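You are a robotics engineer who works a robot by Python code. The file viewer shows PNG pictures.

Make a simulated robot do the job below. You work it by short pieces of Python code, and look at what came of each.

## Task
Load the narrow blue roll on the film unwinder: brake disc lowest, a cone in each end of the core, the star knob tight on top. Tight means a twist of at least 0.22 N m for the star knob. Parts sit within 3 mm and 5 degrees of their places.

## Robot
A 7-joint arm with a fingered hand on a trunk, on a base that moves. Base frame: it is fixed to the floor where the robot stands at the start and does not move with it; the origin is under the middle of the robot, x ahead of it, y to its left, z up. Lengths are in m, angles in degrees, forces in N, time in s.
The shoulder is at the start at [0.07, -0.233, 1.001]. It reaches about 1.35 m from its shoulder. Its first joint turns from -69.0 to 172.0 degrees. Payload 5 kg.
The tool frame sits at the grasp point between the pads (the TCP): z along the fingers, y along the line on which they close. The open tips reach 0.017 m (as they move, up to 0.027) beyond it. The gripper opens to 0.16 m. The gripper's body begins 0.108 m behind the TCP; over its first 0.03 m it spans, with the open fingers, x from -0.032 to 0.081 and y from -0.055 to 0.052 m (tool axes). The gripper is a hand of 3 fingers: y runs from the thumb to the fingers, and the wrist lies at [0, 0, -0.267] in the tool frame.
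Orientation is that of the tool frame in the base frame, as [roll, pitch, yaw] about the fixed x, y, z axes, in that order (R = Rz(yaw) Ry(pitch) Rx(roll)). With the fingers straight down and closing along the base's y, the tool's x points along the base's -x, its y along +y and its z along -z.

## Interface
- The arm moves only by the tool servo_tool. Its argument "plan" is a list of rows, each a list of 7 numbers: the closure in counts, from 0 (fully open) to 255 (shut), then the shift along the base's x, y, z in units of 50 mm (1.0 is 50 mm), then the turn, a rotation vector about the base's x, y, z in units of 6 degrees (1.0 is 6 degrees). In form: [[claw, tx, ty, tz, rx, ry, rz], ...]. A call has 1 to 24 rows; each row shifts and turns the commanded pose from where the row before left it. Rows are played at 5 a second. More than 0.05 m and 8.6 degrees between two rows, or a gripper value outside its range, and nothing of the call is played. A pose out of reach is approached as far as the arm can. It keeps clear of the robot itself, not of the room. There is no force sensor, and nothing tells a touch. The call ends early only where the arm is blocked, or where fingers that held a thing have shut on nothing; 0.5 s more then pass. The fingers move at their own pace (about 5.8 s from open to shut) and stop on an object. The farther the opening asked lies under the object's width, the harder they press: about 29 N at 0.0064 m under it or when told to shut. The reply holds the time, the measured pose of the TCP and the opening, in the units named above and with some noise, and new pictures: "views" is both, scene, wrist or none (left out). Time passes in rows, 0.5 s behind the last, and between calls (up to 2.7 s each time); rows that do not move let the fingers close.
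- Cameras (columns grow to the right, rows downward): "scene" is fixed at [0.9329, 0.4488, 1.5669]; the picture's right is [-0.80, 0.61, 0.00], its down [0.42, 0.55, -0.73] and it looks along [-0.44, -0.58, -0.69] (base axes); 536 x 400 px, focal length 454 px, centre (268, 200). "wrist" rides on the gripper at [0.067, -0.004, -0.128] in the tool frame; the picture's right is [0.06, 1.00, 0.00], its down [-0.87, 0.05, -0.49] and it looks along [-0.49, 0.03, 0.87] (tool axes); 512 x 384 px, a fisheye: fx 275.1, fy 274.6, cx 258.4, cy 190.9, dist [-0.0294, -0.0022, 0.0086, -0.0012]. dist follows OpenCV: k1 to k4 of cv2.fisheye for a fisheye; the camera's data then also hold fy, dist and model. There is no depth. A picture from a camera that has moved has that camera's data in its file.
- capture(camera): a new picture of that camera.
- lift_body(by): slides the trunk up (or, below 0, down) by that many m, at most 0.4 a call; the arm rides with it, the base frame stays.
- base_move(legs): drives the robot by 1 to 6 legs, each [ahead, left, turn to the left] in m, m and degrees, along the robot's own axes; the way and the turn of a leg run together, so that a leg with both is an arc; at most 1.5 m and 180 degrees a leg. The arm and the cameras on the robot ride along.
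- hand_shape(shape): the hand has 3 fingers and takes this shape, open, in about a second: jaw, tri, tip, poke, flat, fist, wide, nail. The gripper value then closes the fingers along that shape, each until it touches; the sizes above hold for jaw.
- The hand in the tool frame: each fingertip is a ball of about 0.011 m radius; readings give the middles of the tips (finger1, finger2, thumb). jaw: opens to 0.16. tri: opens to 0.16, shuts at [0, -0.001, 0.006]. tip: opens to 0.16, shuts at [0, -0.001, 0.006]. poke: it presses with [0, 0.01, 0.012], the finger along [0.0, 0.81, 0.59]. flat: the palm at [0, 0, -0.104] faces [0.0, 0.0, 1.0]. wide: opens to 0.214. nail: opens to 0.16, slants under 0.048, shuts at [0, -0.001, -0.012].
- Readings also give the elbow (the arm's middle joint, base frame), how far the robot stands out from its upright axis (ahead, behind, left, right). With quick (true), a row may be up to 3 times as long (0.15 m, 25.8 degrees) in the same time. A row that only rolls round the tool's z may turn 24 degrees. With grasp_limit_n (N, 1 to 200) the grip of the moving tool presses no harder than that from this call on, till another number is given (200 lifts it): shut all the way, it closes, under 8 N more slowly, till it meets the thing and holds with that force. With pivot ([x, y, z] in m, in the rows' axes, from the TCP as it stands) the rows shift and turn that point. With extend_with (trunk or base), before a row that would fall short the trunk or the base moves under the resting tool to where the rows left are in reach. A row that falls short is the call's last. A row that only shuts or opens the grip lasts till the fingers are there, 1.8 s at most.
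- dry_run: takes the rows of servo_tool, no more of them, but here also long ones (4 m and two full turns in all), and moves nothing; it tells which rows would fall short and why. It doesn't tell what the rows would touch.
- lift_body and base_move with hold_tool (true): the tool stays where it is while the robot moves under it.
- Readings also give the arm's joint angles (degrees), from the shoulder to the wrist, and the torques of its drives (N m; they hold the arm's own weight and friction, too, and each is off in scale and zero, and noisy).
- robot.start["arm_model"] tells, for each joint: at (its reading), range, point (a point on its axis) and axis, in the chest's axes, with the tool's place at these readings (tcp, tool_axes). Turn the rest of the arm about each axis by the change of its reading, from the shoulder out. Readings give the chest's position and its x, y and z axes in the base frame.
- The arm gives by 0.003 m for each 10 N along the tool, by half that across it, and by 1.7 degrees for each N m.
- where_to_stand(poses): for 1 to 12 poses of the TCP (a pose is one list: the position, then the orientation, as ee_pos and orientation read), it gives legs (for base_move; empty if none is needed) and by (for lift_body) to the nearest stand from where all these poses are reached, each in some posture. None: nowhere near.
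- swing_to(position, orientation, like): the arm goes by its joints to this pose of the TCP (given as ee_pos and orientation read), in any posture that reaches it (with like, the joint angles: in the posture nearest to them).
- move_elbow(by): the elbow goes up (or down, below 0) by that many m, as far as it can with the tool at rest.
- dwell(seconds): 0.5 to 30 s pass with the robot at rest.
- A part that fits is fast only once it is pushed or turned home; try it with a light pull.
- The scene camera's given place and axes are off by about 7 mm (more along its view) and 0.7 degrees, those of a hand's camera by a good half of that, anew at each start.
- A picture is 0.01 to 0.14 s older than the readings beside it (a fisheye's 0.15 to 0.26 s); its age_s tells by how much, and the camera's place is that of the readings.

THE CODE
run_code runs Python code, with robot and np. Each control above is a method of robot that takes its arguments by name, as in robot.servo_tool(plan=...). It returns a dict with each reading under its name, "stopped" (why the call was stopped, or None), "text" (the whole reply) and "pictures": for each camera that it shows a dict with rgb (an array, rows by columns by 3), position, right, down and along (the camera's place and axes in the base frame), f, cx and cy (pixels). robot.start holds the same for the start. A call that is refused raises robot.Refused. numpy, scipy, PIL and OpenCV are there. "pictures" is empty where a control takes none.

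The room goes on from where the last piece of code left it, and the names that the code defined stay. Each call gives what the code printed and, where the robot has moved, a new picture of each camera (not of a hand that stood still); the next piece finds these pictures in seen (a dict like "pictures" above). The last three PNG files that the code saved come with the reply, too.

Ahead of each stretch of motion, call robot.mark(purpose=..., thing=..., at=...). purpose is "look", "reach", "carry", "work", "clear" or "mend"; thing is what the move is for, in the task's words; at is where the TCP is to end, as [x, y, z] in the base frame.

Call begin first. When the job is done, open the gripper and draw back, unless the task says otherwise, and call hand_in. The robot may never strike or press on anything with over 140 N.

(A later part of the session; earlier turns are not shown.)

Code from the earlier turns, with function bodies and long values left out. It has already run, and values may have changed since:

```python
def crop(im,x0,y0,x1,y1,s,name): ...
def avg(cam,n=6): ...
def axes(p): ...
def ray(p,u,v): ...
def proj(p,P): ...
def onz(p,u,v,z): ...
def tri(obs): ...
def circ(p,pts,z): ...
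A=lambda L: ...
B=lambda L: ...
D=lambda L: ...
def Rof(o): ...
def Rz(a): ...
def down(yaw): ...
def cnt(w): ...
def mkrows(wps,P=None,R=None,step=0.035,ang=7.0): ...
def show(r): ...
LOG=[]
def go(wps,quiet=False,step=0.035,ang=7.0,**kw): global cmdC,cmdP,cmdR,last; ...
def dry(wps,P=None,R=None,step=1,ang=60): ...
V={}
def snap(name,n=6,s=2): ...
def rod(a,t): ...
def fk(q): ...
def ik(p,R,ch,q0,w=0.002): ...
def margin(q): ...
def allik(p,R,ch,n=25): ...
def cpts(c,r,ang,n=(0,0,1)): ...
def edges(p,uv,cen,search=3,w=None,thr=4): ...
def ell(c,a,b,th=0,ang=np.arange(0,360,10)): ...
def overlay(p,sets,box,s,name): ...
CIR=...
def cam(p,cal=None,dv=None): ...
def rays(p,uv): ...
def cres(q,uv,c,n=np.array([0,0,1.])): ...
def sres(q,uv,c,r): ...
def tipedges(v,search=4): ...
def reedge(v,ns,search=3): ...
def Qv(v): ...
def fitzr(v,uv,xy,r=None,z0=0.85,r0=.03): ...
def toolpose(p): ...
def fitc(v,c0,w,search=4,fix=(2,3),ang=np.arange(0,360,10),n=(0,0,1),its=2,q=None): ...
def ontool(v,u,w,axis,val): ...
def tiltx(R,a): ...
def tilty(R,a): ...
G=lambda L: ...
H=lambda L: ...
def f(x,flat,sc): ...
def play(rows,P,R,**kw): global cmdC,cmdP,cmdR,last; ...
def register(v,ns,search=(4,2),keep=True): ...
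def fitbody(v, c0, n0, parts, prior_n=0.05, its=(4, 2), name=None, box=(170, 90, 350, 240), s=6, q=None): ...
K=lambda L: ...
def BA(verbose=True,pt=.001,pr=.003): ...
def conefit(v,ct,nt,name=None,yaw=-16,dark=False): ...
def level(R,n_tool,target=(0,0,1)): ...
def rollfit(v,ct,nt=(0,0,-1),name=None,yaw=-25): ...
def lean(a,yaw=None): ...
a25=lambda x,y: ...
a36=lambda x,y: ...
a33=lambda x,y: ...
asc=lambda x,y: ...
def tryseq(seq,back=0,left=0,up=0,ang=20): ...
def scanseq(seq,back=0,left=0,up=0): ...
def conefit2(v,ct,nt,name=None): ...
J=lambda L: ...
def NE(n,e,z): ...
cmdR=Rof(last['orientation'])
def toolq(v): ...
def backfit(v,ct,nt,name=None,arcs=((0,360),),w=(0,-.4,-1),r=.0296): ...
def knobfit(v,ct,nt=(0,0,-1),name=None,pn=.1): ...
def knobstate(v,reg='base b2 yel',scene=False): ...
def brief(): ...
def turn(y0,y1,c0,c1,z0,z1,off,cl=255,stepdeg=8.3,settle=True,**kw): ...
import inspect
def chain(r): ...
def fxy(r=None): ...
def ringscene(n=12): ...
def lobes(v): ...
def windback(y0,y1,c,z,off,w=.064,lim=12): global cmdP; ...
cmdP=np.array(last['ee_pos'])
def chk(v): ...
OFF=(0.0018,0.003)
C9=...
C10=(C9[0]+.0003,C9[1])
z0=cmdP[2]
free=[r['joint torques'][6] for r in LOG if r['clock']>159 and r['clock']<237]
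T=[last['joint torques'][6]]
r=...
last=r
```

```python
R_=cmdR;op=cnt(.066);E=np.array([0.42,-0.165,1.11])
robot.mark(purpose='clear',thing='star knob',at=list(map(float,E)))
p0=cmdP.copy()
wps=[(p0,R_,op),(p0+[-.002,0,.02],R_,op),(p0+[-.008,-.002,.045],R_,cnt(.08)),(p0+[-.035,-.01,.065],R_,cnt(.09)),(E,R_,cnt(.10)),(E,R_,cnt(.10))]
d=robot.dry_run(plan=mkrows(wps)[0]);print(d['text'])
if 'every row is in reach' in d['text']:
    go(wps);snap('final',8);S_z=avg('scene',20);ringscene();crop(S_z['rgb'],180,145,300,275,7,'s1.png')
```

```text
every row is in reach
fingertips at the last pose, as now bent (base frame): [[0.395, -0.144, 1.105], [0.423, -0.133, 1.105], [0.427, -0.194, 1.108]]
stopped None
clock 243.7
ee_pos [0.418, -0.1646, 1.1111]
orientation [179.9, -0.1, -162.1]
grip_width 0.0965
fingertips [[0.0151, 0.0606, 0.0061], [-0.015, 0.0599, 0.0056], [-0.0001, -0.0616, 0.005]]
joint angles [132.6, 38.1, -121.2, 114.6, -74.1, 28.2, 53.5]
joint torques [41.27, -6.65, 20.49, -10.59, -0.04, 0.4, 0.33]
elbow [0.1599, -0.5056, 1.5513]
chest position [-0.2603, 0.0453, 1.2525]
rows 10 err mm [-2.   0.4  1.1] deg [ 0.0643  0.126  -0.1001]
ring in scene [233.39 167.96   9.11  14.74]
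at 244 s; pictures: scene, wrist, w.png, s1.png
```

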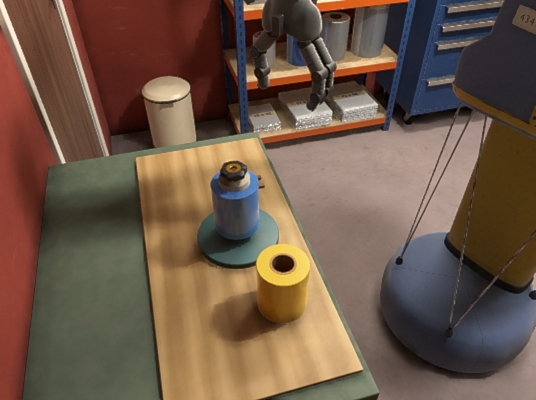

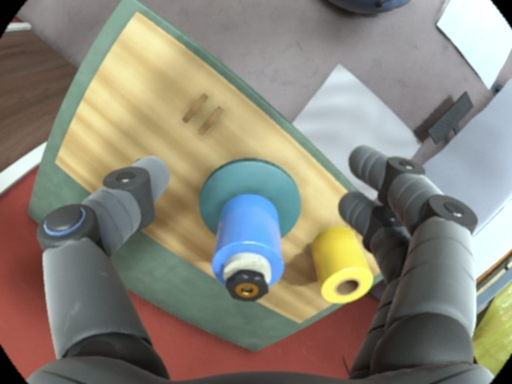

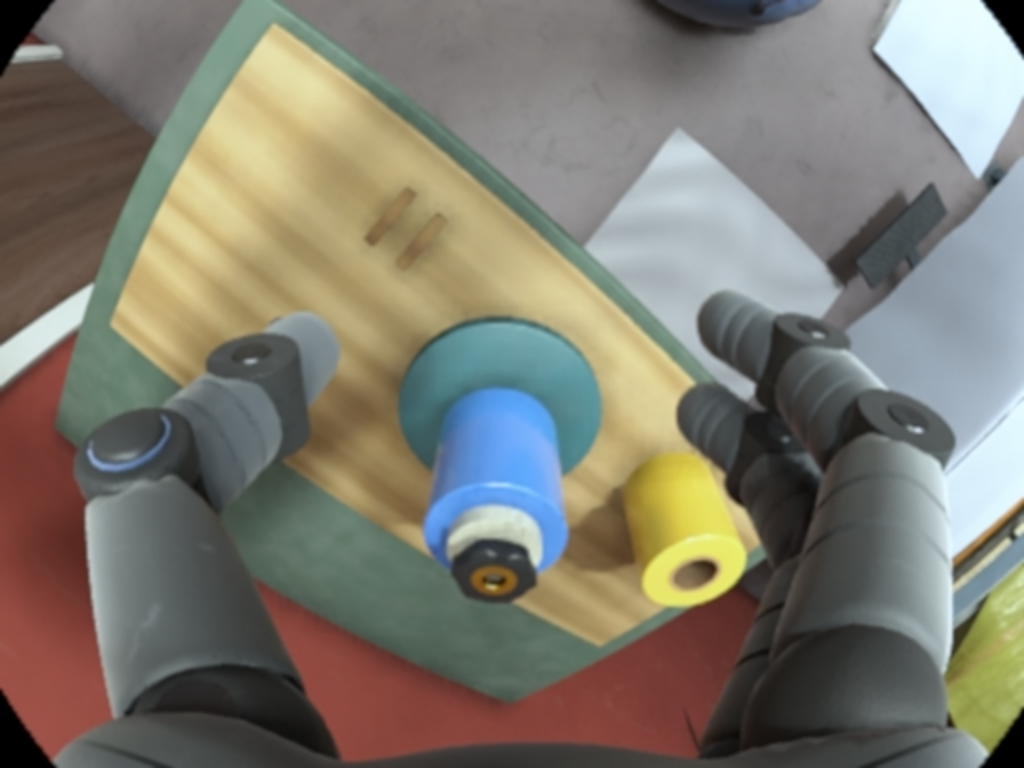

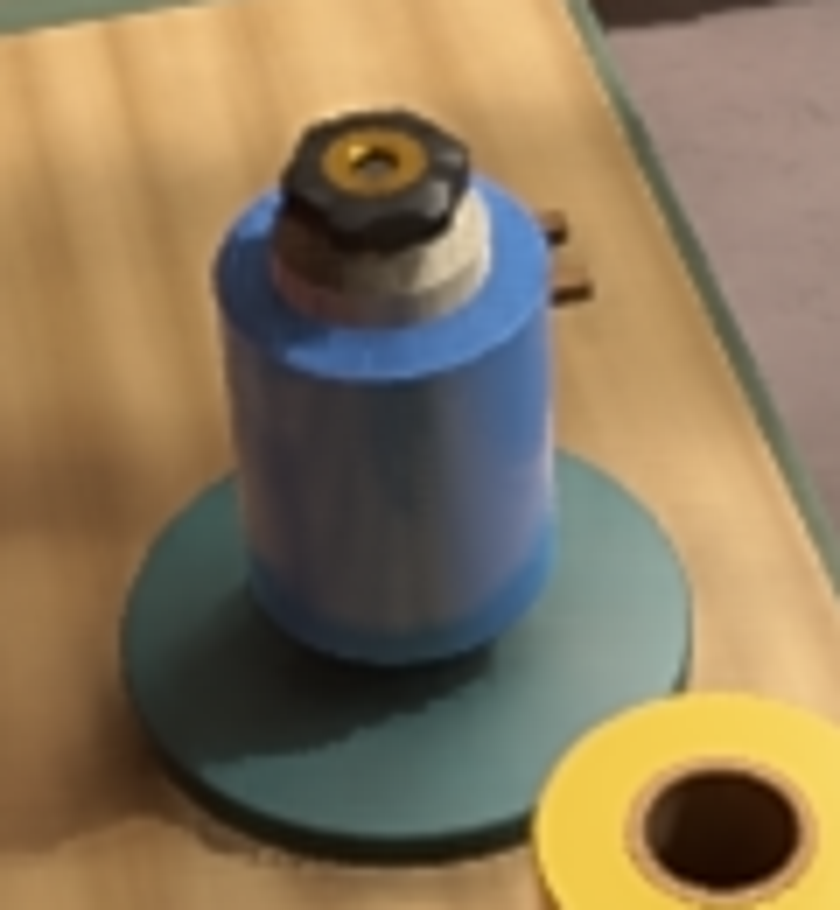

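```python
from PIL import Image
a=robot.start['pictures']['scene']['rgb'];b=S_z['rgb']
Image.fromarray(np.hstack([np.asarray(a,np.uint8),np.asarray(b,np.uint8)])).resize((1608,600),Image.LANCZOS).save('cmp.png')
print({k:CIR[k] for k in ('base','b2','uf','sp','yel')})
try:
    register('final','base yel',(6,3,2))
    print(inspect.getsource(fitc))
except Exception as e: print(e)
crop(V['final']['rgb'],180,150,320,310,6,'w1.png')
```

```text
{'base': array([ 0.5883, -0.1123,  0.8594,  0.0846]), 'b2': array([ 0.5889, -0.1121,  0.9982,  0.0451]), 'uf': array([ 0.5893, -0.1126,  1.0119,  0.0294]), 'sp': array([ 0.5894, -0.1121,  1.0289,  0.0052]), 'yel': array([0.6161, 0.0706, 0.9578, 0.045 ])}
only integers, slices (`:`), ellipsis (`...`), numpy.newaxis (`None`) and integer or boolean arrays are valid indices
at 244 s; pictures: cmp.png, w1.png
```

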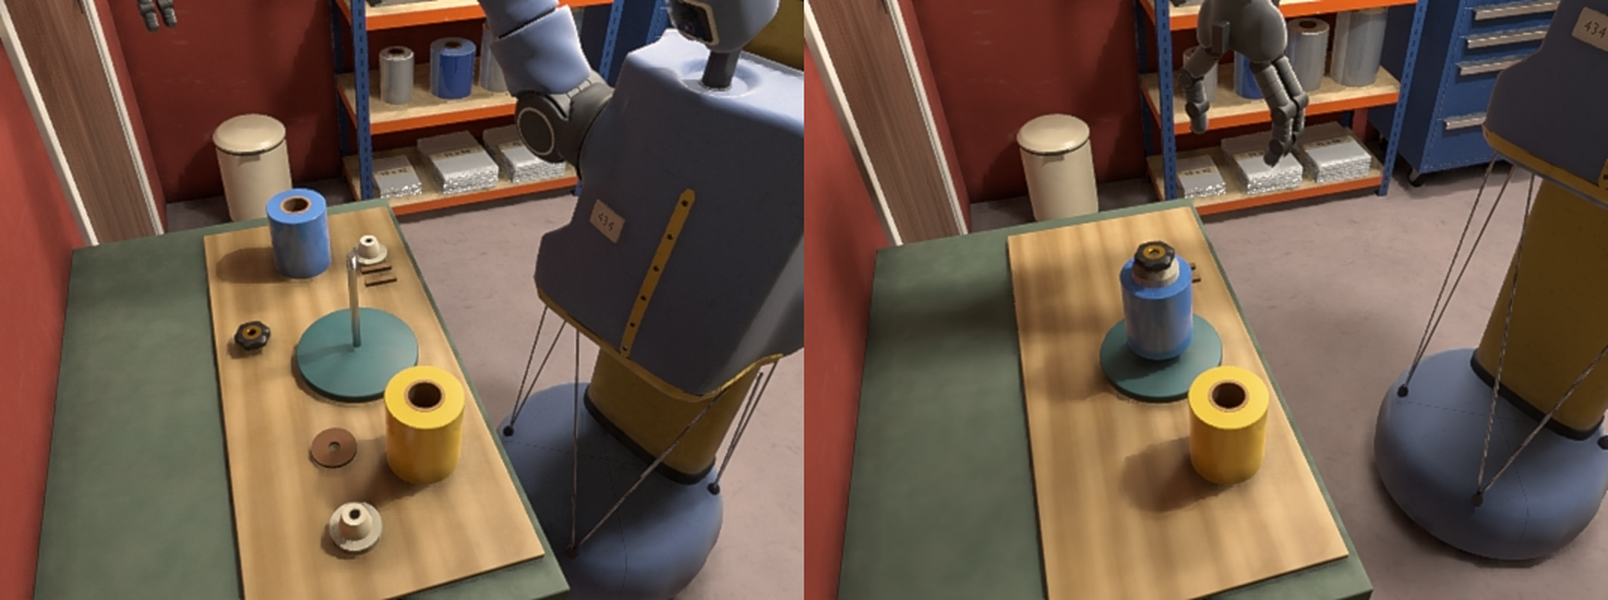

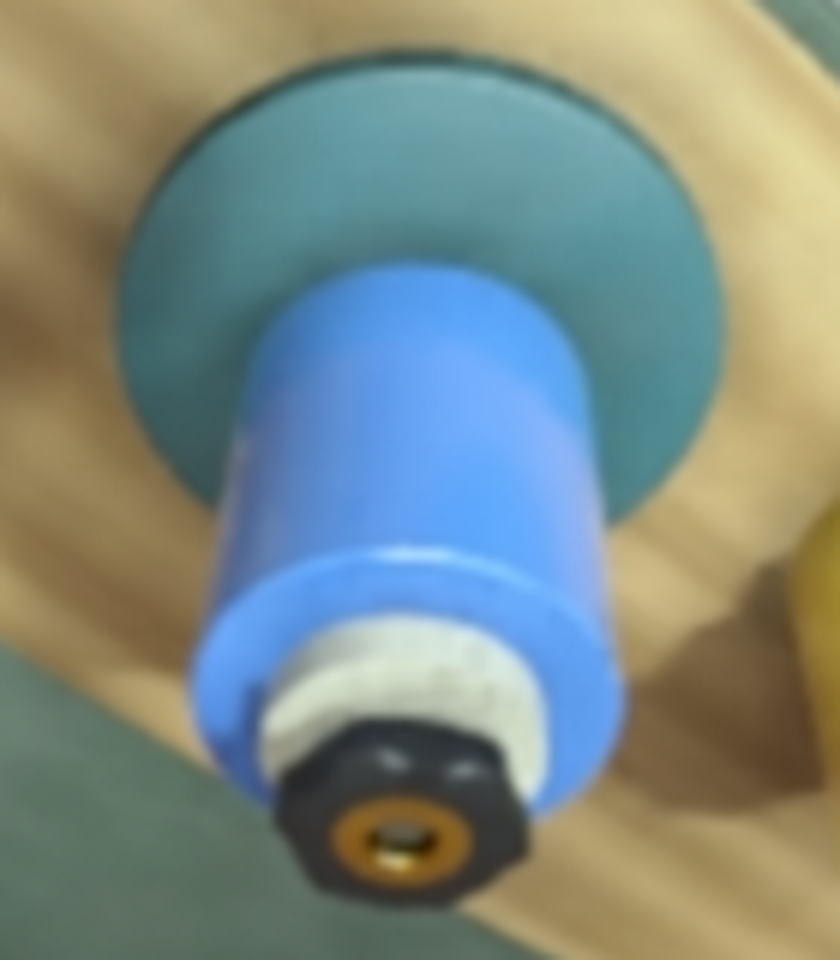

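Request:
hand_in()

```text
Handed in.
```

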